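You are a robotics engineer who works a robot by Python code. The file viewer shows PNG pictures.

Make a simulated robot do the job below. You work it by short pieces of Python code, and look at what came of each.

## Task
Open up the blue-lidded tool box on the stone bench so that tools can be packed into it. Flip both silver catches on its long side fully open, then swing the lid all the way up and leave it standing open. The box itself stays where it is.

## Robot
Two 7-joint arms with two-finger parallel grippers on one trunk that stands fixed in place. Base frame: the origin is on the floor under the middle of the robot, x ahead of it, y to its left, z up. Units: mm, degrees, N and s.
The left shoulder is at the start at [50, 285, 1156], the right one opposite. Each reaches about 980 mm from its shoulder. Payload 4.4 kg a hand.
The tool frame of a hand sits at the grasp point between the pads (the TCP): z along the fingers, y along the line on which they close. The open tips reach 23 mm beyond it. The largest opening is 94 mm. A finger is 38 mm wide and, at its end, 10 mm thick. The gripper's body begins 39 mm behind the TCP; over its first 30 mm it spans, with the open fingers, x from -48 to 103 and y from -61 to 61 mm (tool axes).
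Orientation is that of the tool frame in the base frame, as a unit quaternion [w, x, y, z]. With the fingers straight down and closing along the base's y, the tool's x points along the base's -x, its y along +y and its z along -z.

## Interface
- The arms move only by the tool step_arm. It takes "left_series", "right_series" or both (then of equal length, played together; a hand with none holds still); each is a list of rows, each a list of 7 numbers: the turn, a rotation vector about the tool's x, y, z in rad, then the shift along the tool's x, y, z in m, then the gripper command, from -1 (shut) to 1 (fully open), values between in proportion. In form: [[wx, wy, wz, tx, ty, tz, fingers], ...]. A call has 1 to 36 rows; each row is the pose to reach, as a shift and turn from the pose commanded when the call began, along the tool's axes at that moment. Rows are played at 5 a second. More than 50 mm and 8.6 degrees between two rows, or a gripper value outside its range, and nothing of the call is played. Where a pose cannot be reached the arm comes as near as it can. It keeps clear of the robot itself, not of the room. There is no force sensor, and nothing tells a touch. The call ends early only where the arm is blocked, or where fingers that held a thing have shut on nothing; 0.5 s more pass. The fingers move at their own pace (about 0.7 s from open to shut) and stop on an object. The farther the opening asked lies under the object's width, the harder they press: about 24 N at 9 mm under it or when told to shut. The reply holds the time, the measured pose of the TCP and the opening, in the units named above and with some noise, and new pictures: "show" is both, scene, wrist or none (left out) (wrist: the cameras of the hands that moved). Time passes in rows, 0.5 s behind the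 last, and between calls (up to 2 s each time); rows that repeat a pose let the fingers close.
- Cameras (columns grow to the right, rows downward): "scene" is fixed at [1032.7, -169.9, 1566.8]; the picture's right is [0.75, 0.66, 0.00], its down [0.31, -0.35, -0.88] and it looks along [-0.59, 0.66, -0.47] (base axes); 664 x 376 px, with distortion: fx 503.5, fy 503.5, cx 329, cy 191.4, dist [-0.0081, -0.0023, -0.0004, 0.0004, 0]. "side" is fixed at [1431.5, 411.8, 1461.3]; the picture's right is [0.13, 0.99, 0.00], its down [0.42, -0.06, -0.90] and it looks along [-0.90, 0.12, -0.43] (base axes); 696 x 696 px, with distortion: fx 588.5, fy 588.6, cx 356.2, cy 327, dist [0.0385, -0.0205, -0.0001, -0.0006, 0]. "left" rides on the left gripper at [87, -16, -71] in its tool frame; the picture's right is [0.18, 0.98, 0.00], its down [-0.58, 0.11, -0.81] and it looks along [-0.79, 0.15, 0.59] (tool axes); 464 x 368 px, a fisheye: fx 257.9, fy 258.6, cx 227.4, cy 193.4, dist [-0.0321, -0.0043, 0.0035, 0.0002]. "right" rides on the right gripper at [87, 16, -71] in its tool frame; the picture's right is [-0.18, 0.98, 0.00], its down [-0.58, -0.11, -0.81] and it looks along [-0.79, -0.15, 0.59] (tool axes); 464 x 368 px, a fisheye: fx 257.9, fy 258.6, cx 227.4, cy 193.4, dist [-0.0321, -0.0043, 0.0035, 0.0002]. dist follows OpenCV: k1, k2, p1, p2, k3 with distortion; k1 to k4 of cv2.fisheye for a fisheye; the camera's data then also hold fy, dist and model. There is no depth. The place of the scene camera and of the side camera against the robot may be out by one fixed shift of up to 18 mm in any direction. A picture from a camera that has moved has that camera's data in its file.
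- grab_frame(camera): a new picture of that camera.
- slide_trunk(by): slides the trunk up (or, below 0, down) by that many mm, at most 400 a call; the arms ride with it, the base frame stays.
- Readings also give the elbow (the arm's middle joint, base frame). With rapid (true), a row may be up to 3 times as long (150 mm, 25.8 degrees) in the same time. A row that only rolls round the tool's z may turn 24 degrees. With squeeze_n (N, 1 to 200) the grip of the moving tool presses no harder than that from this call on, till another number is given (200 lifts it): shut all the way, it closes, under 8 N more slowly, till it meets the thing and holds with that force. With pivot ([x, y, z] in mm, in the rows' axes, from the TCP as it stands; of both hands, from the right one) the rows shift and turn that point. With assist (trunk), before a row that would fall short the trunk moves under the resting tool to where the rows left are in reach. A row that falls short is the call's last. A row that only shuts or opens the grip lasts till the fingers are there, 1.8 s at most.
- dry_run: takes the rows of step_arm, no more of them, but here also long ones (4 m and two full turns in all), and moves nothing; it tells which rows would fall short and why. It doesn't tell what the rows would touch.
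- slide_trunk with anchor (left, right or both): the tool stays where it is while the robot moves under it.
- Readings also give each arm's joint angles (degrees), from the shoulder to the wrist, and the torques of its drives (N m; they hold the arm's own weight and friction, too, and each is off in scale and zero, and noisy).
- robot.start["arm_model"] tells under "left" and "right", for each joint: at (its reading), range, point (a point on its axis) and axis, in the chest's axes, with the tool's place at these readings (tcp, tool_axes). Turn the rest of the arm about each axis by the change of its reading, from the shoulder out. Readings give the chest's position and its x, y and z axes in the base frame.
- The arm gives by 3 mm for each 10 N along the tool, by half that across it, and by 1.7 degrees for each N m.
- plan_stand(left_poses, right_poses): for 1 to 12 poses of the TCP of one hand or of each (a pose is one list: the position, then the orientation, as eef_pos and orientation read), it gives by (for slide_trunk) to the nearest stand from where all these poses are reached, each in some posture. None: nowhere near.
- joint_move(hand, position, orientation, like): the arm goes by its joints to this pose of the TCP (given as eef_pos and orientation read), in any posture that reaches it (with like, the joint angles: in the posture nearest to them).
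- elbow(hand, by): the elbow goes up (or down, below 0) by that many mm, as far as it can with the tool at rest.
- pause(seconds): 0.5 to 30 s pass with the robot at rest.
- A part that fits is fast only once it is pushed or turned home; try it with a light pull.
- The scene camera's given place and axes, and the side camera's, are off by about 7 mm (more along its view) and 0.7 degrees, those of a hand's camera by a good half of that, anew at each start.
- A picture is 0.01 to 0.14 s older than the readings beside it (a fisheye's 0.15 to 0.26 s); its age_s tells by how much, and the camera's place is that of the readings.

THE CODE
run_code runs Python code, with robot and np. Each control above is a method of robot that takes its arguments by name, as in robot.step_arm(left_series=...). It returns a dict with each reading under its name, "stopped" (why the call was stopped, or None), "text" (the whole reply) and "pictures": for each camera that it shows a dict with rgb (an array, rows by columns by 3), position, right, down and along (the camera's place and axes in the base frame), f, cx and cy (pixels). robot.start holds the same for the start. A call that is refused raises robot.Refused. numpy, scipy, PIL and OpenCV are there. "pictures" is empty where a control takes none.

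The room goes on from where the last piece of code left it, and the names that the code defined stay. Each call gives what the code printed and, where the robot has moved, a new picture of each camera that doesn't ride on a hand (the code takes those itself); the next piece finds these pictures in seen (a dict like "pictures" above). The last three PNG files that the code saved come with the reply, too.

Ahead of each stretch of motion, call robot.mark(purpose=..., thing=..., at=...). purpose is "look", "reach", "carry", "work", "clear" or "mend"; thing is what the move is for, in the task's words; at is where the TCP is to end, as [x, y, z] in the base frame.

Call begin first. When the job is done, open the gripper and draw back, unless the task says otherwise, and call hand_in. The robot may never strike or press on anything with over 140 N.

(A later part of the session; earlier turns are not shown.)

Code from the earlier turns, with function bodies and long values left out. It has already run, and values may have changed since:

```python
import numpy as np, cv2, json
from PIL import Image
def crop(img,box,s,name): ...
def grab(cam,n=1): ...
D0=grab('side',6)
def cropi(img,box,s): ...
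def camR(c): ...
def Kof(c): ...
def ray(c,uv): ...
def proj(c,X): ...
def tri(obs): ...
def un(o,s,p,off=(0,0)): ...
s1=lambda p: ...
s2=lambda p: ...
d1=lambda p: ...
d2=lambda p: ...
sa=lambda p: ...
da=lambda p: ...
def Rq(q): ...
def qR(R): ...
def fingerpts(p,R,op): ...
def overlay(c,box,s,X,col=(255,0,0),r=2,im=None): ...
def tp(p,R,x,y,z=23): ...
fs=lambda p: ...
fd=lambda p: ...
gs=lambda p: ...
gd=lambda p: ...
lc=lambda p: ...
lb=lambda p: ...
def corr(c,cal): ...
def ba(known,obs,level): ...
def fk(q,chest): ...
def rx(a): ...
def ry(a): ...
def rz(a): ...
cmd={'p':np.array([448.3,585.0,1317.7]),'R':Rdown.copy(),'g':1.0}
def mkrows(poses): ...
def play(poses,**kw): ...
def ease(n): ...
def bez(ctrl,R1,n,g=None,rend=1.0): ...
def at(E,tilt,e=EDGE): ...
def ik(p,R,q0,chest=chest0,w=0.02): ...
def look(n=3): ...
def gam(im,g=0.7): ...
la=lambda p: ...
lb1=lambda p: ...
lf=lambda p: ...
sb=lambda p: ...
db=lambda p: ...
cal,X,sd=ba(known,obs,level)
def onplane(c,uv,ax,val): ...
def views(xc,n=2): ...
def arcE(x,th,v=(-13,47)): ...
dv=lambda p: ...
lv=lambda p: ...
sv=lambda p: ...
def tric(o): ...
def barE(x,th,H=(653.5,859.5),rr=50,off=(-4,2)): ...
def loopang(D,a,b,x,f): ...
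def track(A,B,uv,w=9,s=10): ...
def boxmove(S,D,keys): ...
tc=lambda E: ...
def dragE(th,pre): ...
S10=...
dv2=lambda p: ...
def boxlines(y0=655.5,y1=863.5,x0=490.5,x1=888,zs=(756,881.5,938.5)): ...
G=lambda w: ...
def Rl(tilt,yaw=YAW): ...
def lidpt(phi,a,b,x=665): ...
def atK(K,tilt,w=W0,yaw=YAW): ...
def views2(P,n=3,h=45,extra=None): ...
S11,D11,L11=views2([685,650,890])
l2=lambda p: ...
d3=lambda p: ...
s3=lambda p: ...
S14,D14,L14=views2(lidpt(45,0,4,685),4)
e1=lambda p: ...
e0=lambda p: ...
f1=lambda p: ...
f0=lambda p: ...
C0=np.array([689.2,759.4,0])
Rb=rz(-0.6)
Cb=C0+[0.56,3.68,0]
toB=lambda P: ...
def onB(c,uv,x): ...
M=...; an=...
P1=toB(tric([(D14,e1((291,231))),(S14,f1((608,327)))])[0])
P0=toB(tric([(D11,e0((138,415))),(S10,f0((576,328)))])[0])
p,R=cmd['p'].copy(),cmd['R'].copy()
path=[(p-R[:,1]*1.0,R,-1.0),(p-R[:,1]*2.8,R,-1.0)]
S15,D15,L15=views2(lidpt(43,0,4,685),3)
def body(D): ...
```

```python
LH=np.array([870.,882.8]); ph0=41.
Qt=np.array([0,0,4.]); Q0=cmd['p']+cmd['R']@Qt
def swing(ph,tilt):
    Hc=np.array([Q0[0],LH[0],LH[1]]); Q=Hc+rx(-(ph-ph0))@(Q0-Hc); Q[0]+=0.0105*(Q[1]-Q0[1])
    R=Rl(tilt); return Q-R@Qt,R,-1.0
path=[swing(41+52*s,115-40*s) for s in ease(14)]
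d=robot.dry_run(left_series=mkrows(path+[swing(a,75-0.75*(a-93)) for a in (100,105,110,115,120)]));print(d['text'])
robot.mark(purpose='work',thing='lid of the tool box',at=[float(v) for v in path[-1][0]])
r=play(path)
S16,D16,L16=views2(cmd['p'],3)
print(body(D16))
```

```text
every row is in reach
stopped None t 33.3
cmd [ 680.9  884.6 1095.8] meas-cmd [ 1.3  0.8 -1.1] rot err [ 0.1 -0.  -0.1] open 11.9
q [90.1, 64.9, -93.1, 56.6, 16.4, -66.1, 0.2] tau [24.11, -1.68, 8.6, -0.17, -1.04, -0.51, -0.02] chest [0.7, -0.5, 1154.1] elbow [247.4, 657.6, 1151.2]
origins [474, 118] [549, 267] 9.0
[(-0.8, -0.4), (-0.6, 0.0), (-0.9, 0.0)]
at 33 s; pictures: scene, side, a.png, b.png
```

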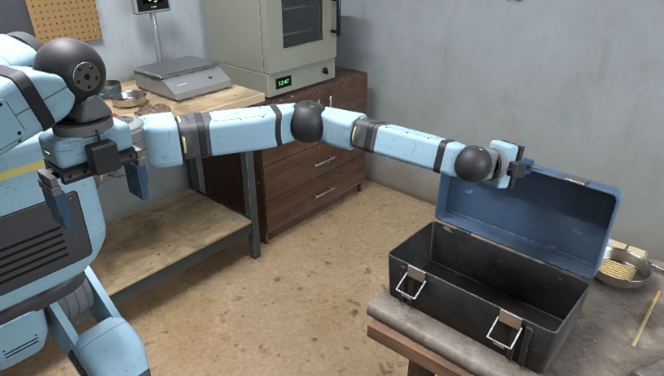

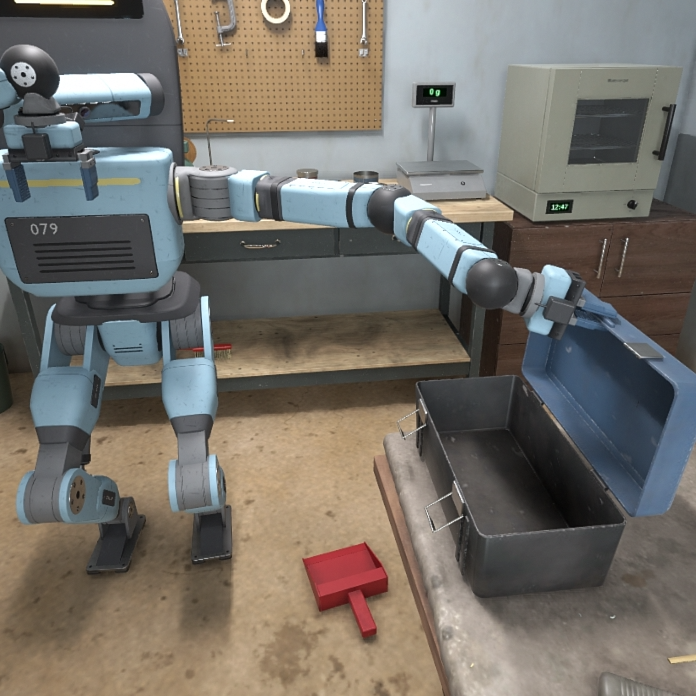

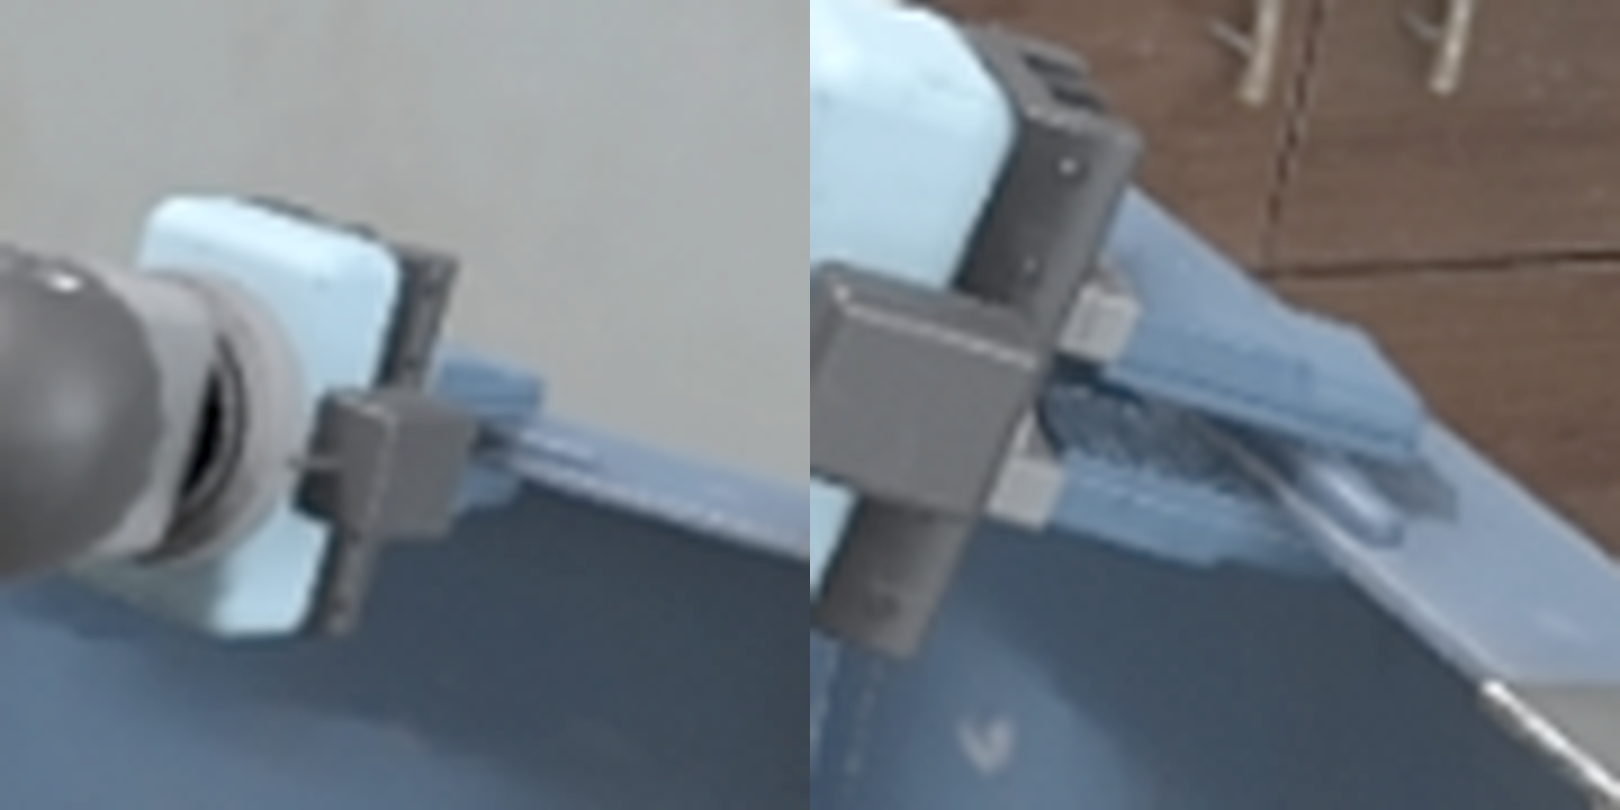

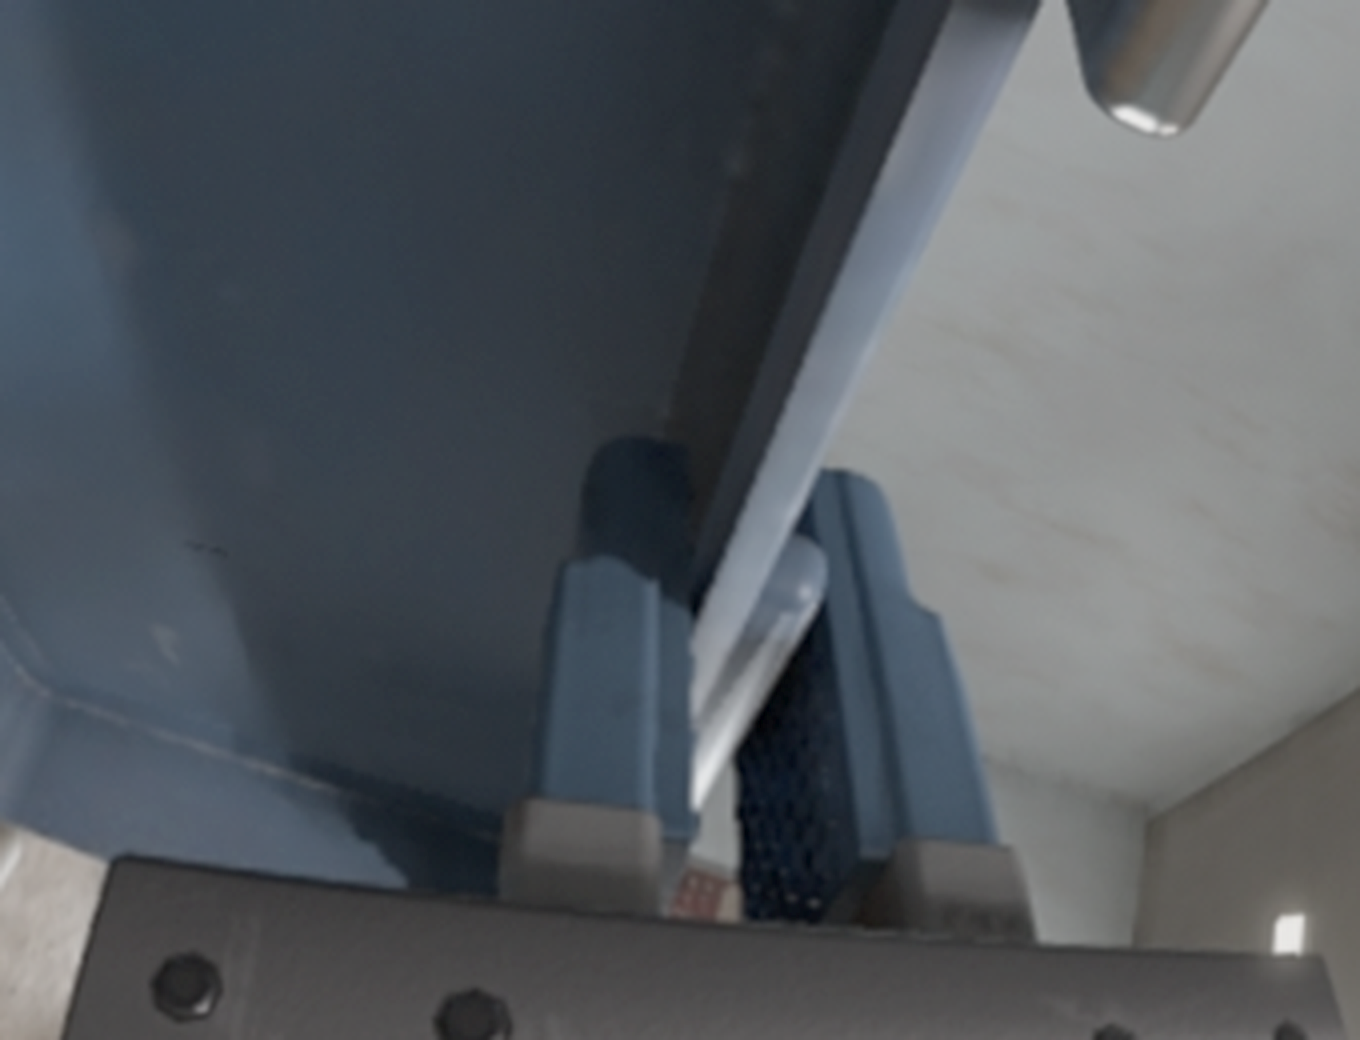

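```python
feat=(((606,583),7),((478,594),7),((432,522),9),((404,430),8),((420,385),6))
def body2(D,ref): return np.array([track(ref,D,uv,w,16)[0] for uv,w in feat])
tl=lambda a:75-0.75*(a-93)
ph=93.
for nxt in (98,102,106,110):
    path=[swing(a,tl(a)) for a in (ph+(nxt-ph)*.5,nxt)]
    robot.mark(purpose='work',thing='lid of the tool box',at=[float(v) for v in path[-1][0]])
    r=play(path); ph=nxt
    D=grab('side',2); m=body2(D,D16); print(ph,m.round(1).tolist())
    if np.abs(m).max()>0.9 or r['stopped']: break
S17,D17,L17=views2(cmd['p'],3)
```

```text
stopped None t 34.2
cmd [ 681.   903.1 1093.6] meas-cmd [ 0.1  1.5 -1.2] rot err [ 0.1  0.  -0.2] open 11.2
q [89.8, 64.0, -91.7, 52.2, 20.4, -63.1, -2.7] tau [23.99, -1.88, 8.01, 0.16, -0.47, -0.09, 0.16] chest [0.3, -0.5, 1154.1] elbow [250.4, 655.6, 1154.3]
98 [[0.0, 0.0], [0.0, 0.0], [0.0, 0.0], [0.0, 0.0], [0.0, 0.0]]
stopped None t 35.0
cmd [ 681.2  917.7 1090.7] meas-cmd [ 2.3 -0.  -1.1] rot err [ 0.1  0.1 -0.2] open 11.1
q [89.6, 63.1, -90.4, 48.2, 24.1, -60.7, -5.6] tau [22.85, -2.3, 6.86, -0.3, -0.24, -0.29, 0.22] chest [0.4, -0.8, 1154.1] elbow [257.9, 650.7, 1153.4]
102 [[0.0, 0.0], [0.0, 0.0], [0.0, 0.0], [0.0, 0.0], [0.0, 0.0]]
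stopped None t 35.7
cmd [ 681.3  932.1 1086.8] meas-cmd [ 0.3 -1.6  1.1] rot err [ 0.4  0.  -0.1] open 11.1
q [89.3, 61.9, -89.2, 44.0, 27.5, -58.8, -8.7] tau [24.1, 0.08, 6.44, -1.05, -0.3, -0.21, 0.18] chest [0.5, -0.4, 1155.0] elbow [262.5, 644.8, 1151.7]
106 [[0.1, 0.0], [0.2, -1.2], [1.0, -2.4], [0.8, -1.8], [1.1, -1.6]]
origins [482, 115] [578, 271] 9.0
at 36 s; pictures: scene, side, a.png, b.png
```

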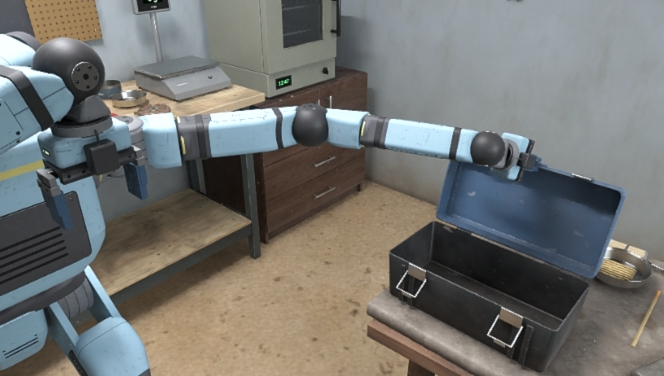

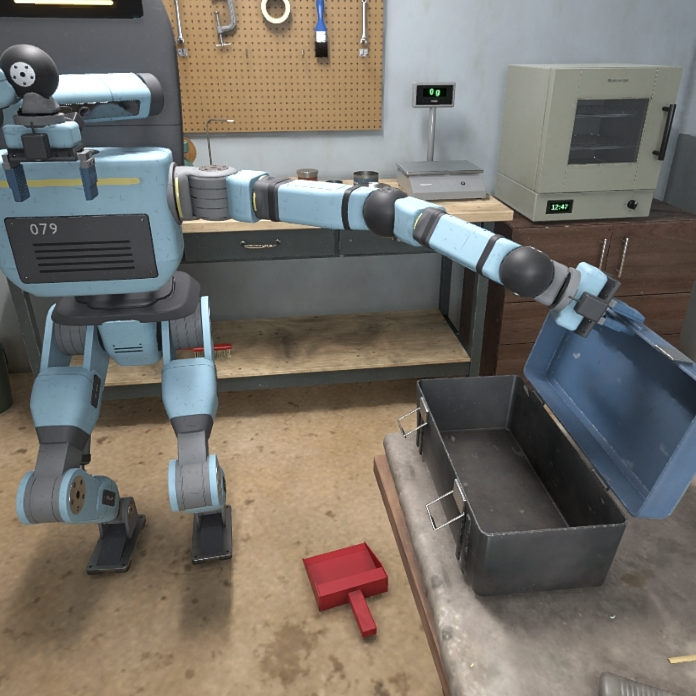

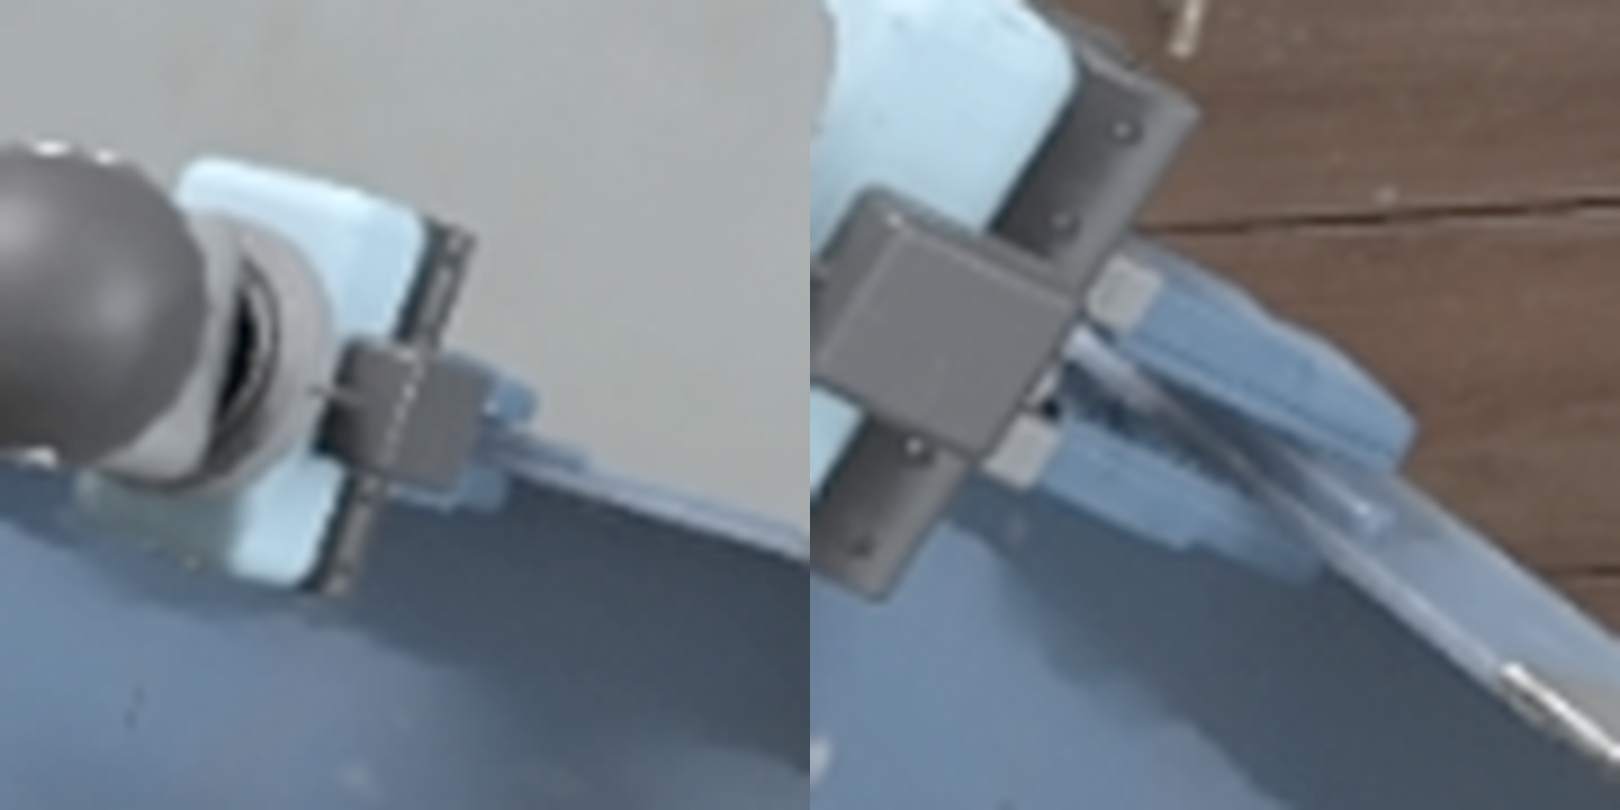

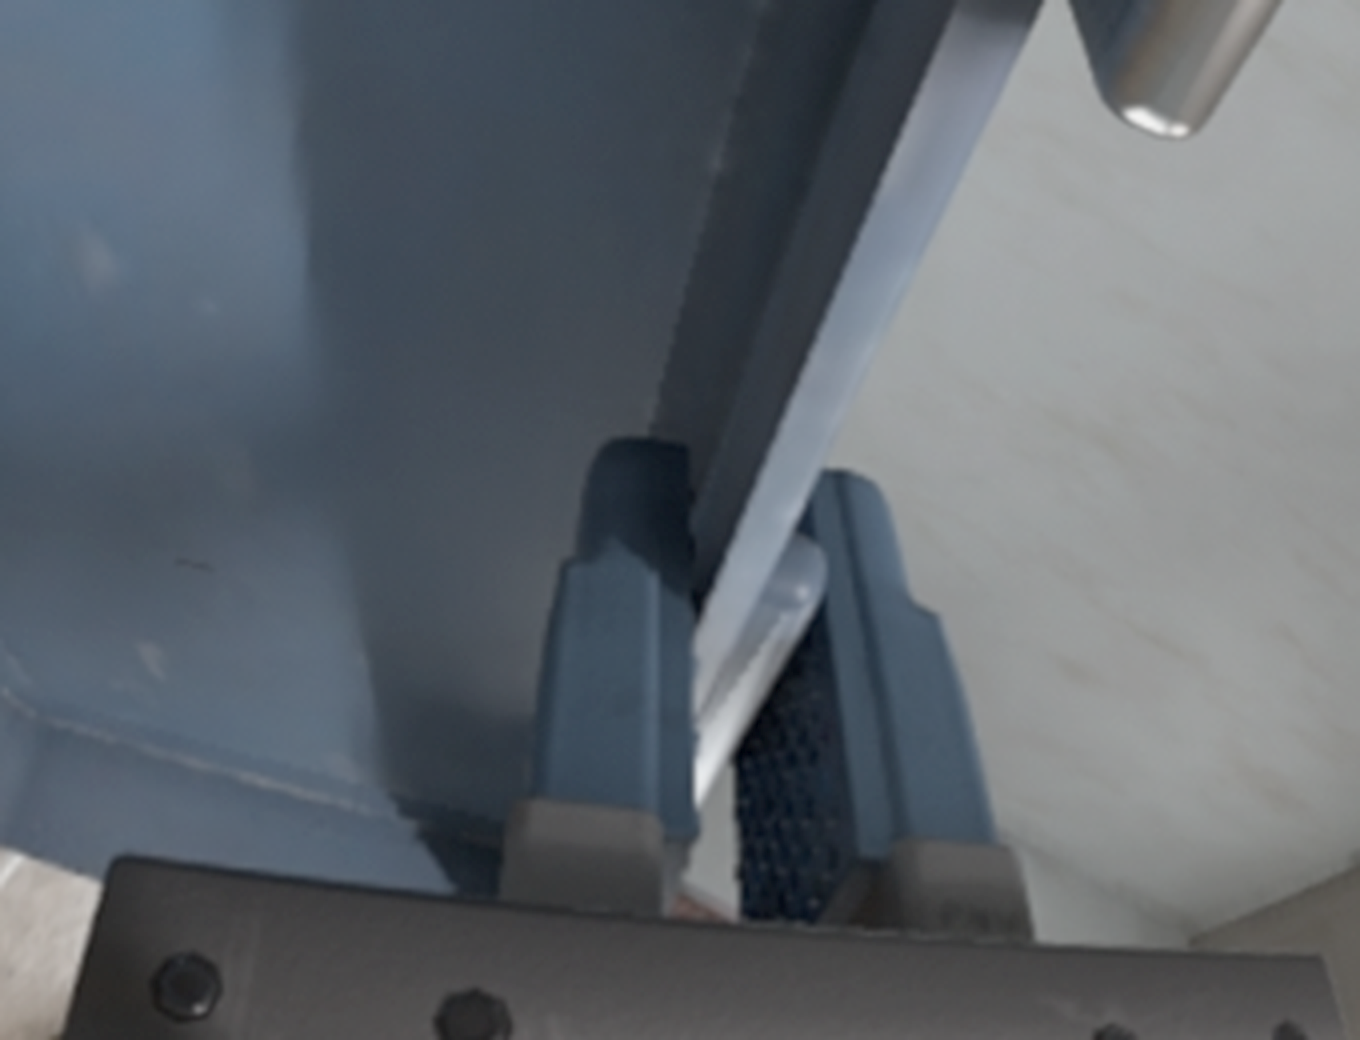

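```python
a=swing(104.2,tl(104.2))
robot.mark(purpose='work',thing='lid of the tool box',at=[float(v) for v in a[0]])
r=play([a])
print(body2(grab('side',2),D16).round(1).tolist())
robot.mark(purpose='clear',thing='lid of the tool box',at=[float(v) for v in a[0]])
r=play([(a[0],a[1],G(50))])
S18,D18,L18=views2(cmd['p'],3)
print(body2(D18,D16).round(1).tolist())
```

```text
stopped None t 36.2
cmd [ 681.3  925.6 1088.7] meas-cmd [ 0.5 -1.9 -0.1] rot err [ 0.3  0.2 -0.1] open 11.1
q [89.3, 62.5, -89.5, 46.0, 25.9, -59.8, -7.4] tau [24.29, 0.69, 7.66, -0.48, -0.86, -0.26, 0.11] chest [0.8, 0.1, 1154.9] elbow [262.3, 649.3, 1150.5]
[[0.0, 0.0], [0.0, 0.0], [0.0, 0.0], [0.0, 0.0], [0.0, 0.0]]
stopped None t 37.0
cmd [ 681.3  925.6 1088.7] meas-cmd [ 0.  -1.4 -0.6] rot err [-0.2 -0.  -0.1] open 50.1
q [89.7, 62.6, -90.5, 46.0, 26.6, -59.6, -6.8] tau [25.19, -1.49, 8.32, -0.19, -0.74, 0.01, -0.17] chest [0.8, -0.4, 1157.0] elbow [261.4, 646.6, 1152.3]
origins [481, 115] [574, 270] 9.0
[[0.0, 0.0], [0.0, 0.0], [0.0, 0.0], [0.0, 0.0], [0.0, 0.0]]
at 37 s; pictures: scene, side, a.png, b.png
```

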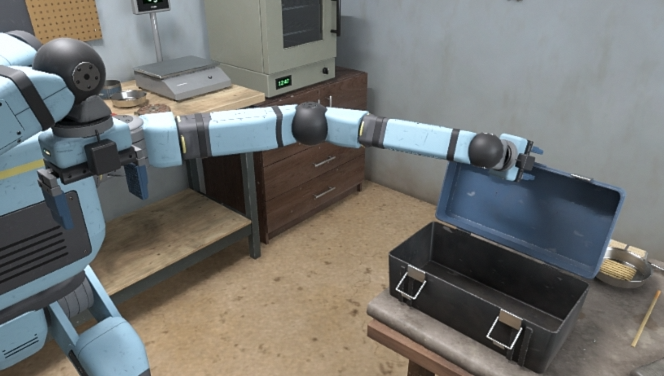

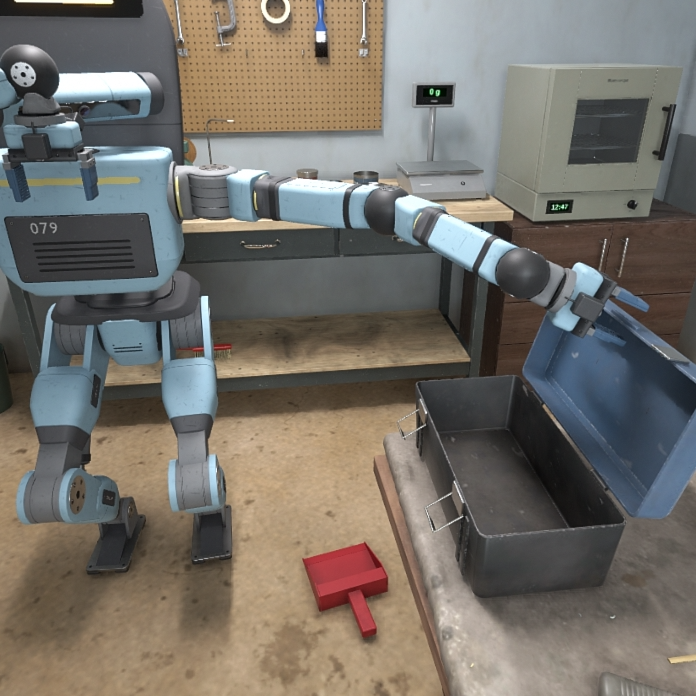

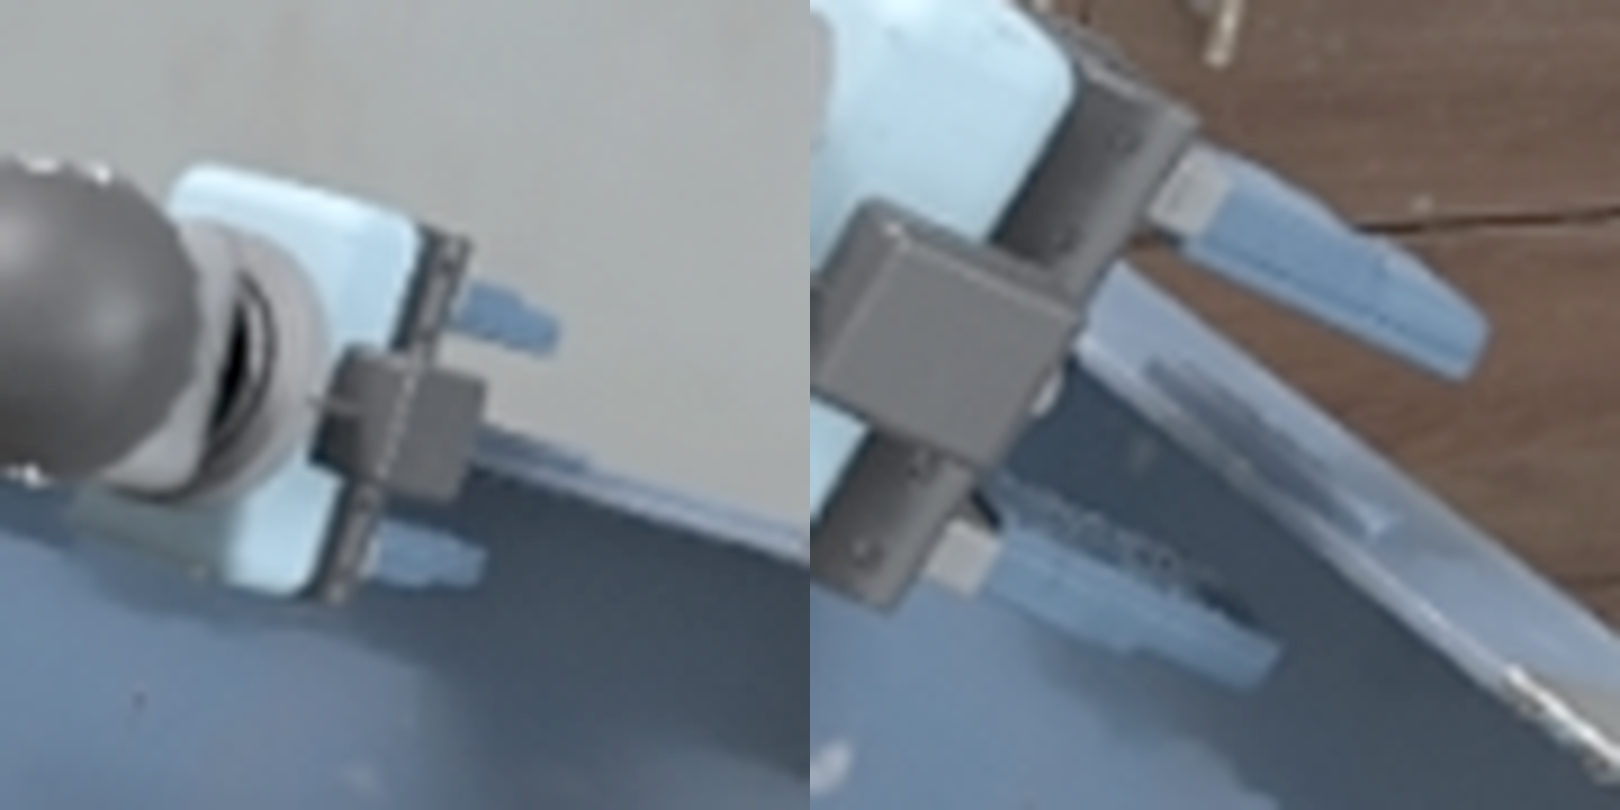

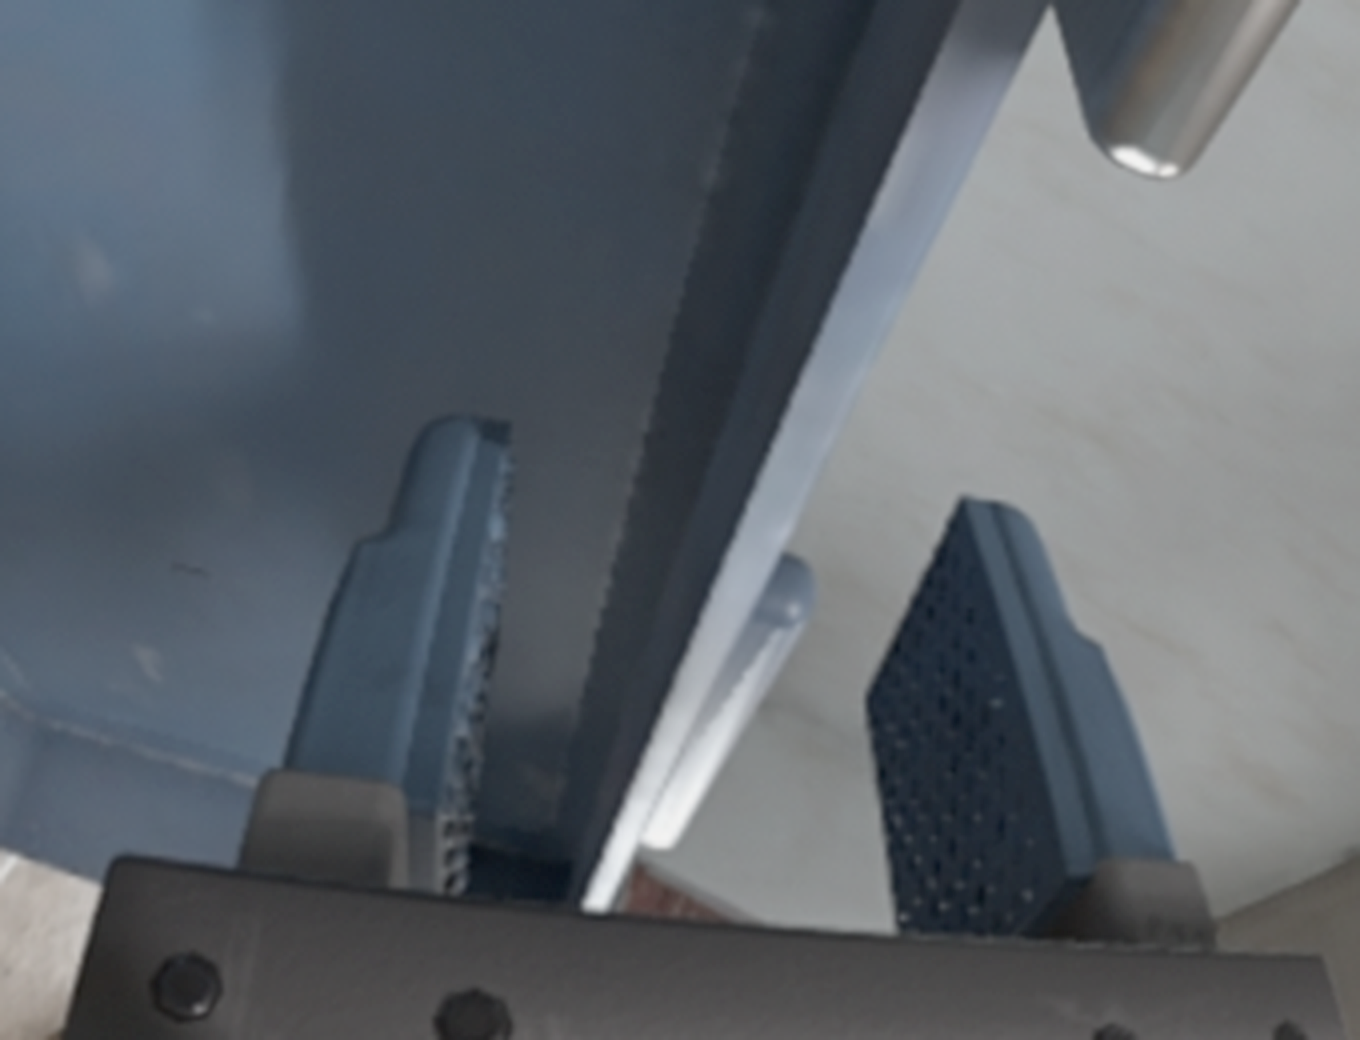

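```python
pe=np.array([590,700,1180.])
path=bez([cmd['p']-cmd['R'][:,2]*110,pe],Rl(55),10,g=1.0)
d=robot.dry_run(left_series=mkrows(path));print(d['text'])
if 'every row' in d['text']:
    robot.mark(purpose='clear',thing='tool box',at=[float(v) for v in pe])
    r=play(path)
S19,D19,L19=look(4)
print(body2(D19,D16).round(1).tolist(),'lid',track(D18,D19,(655,505),12,8))
Image.fromarray(gam(cropi(D19['rgb'],(385,395,495,545),8))).save('a.png')
Image.fromarray(gam(cropi(S19['rgb'],(360,130,664,376),4))).save('b.png')
Image.fromarray(gam(cropi(D19['rgb'],(500,280,696,540),4))).save('c.png')
```

```text
every row is in reach
stopped None t 39.6
cmd [ 590.  700. 1180.] meas-cmd [ 0.3  0.2 -2.4] rot err [ 0.1  0.2 -0.1] open 93.9
q [98.2, 74.9, -84.3, 94.3, 35.8, -98.9, -0.2] tau [18.71, -5.84, 11.51, -0.59, -0.66, -0.05, -0.04] chest [-0.6, 0.9, 1153.7] elbow [179.7, 683.3, 1175.3]
[[0.0, 0.0], [0.0, 0.0], [0.0, 0.0], [0.0, 0.0], [0.0, 0.0]] lid (array([ 0. , -0.1]), 0.9161250591278076)
at 40 s; pictures: scene, side, a.png, b.png, c.png
```

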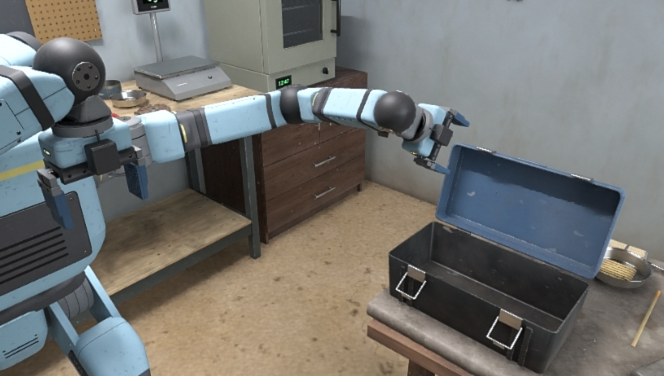

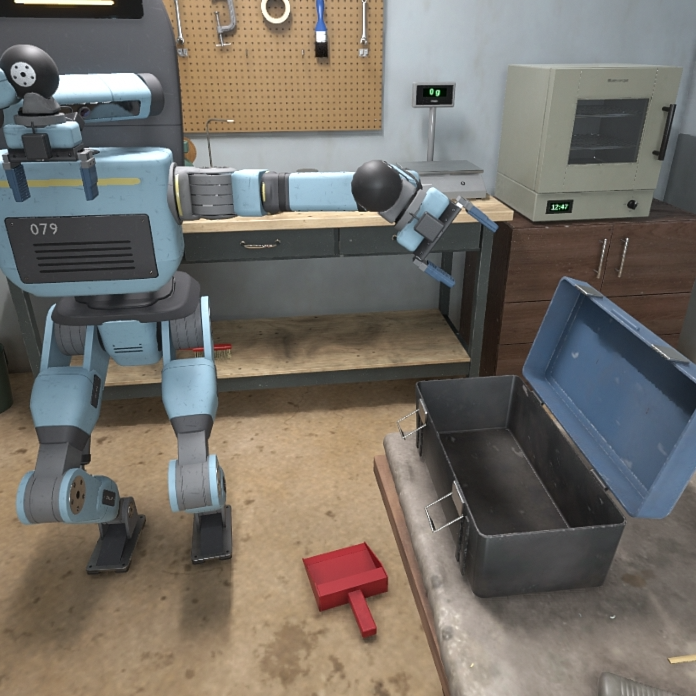

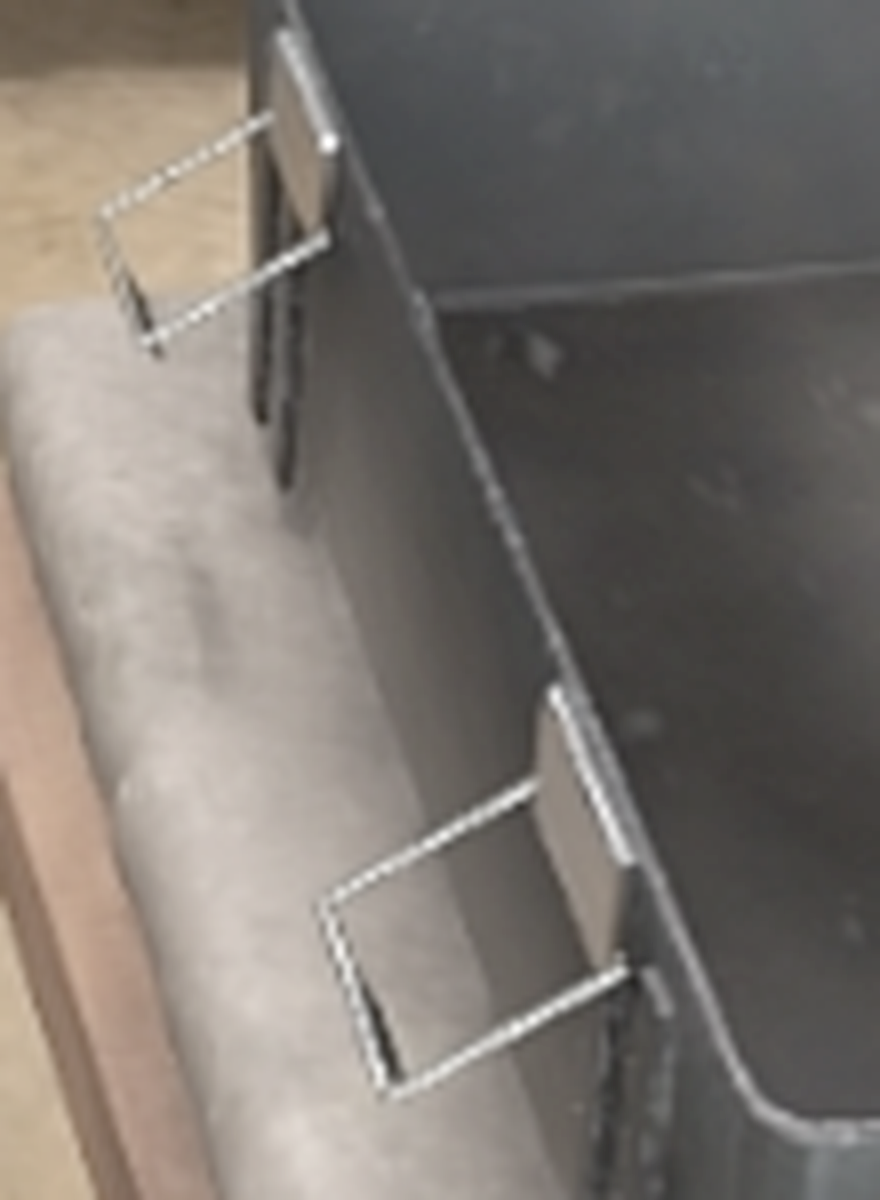

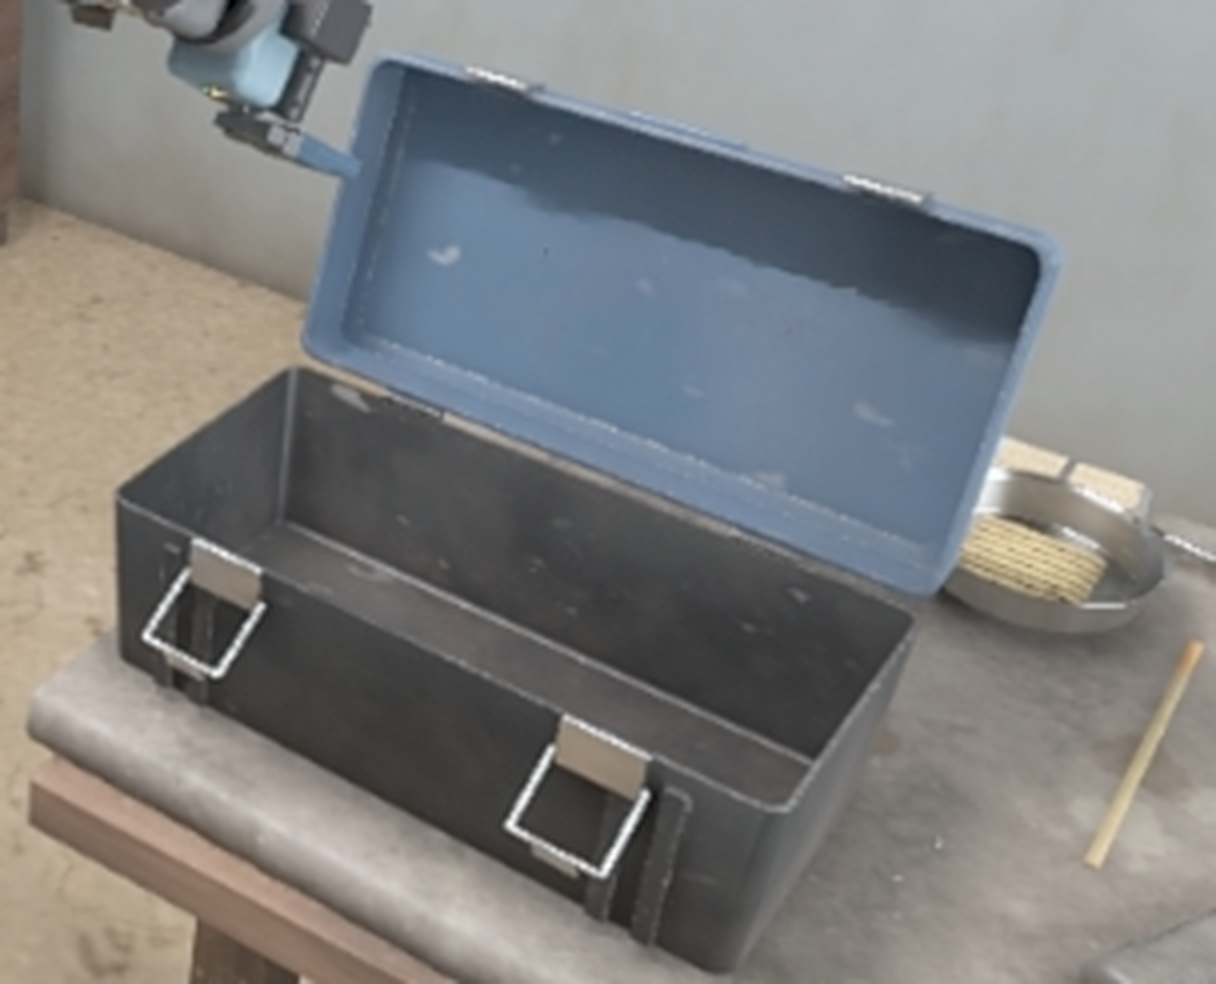

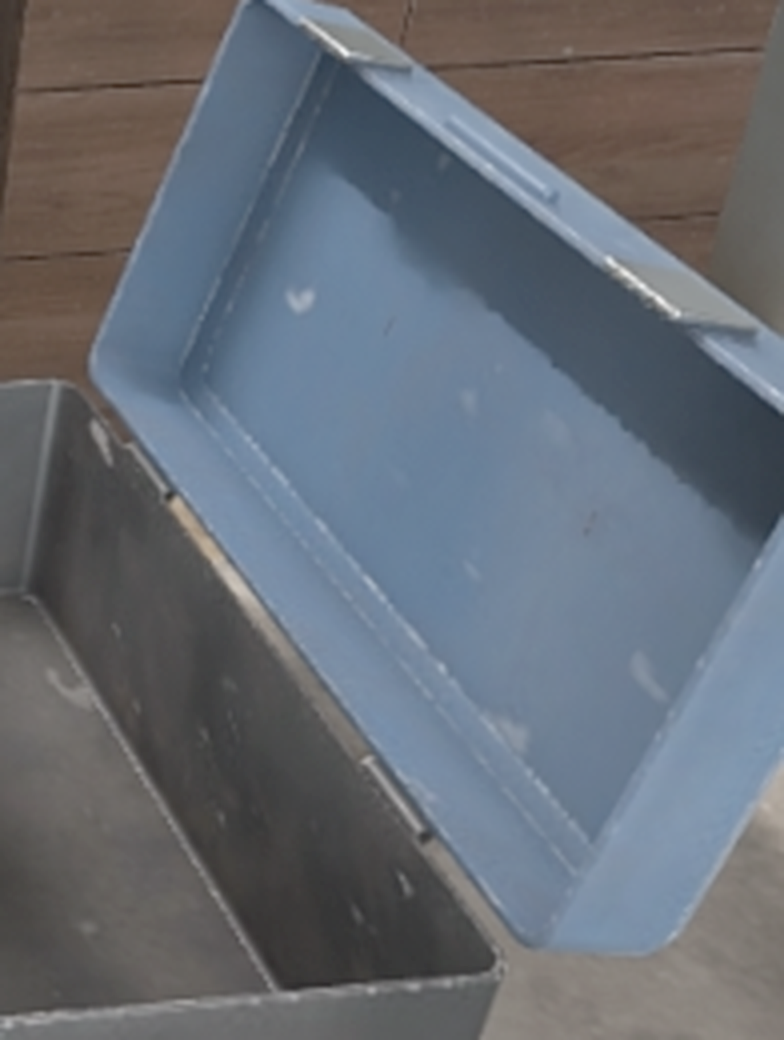

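```python
h=lambda p:un((385,395),8,p); k=lambda p:un((500,280),4,p)
loopang(D19,(141,346),(330,238),602,h); loopang(D19,(388,1097),(627,968),824.8,h)
A,B=onB(D19,k((220,50)),491.5),onB(D19,k((100,335)),491.5); print('lid angle',an(A,B))
print('box shift px since start',track(D0,D19,(604,583),6,8),track(D0,D19,(476,594),6,8))
```

```text
bar [602.  614.8 835. ] root [602.  656.3 859.7] len 48.3 angle 120.7
bar [824.8 612.6 835.1] root [824.8 654.7 859.6] len 48.7 angle 120.3
lid angle 104.67669899222342
box shift px since start (array([1. , 0.4]), 0.9890009760856628) (array([ 0.2, -0.5]), 0.9941113591194153)
at 40 s; pictures: none, as the robot has not moved
```

Request:
hand_in()

```text
Handed in.
```

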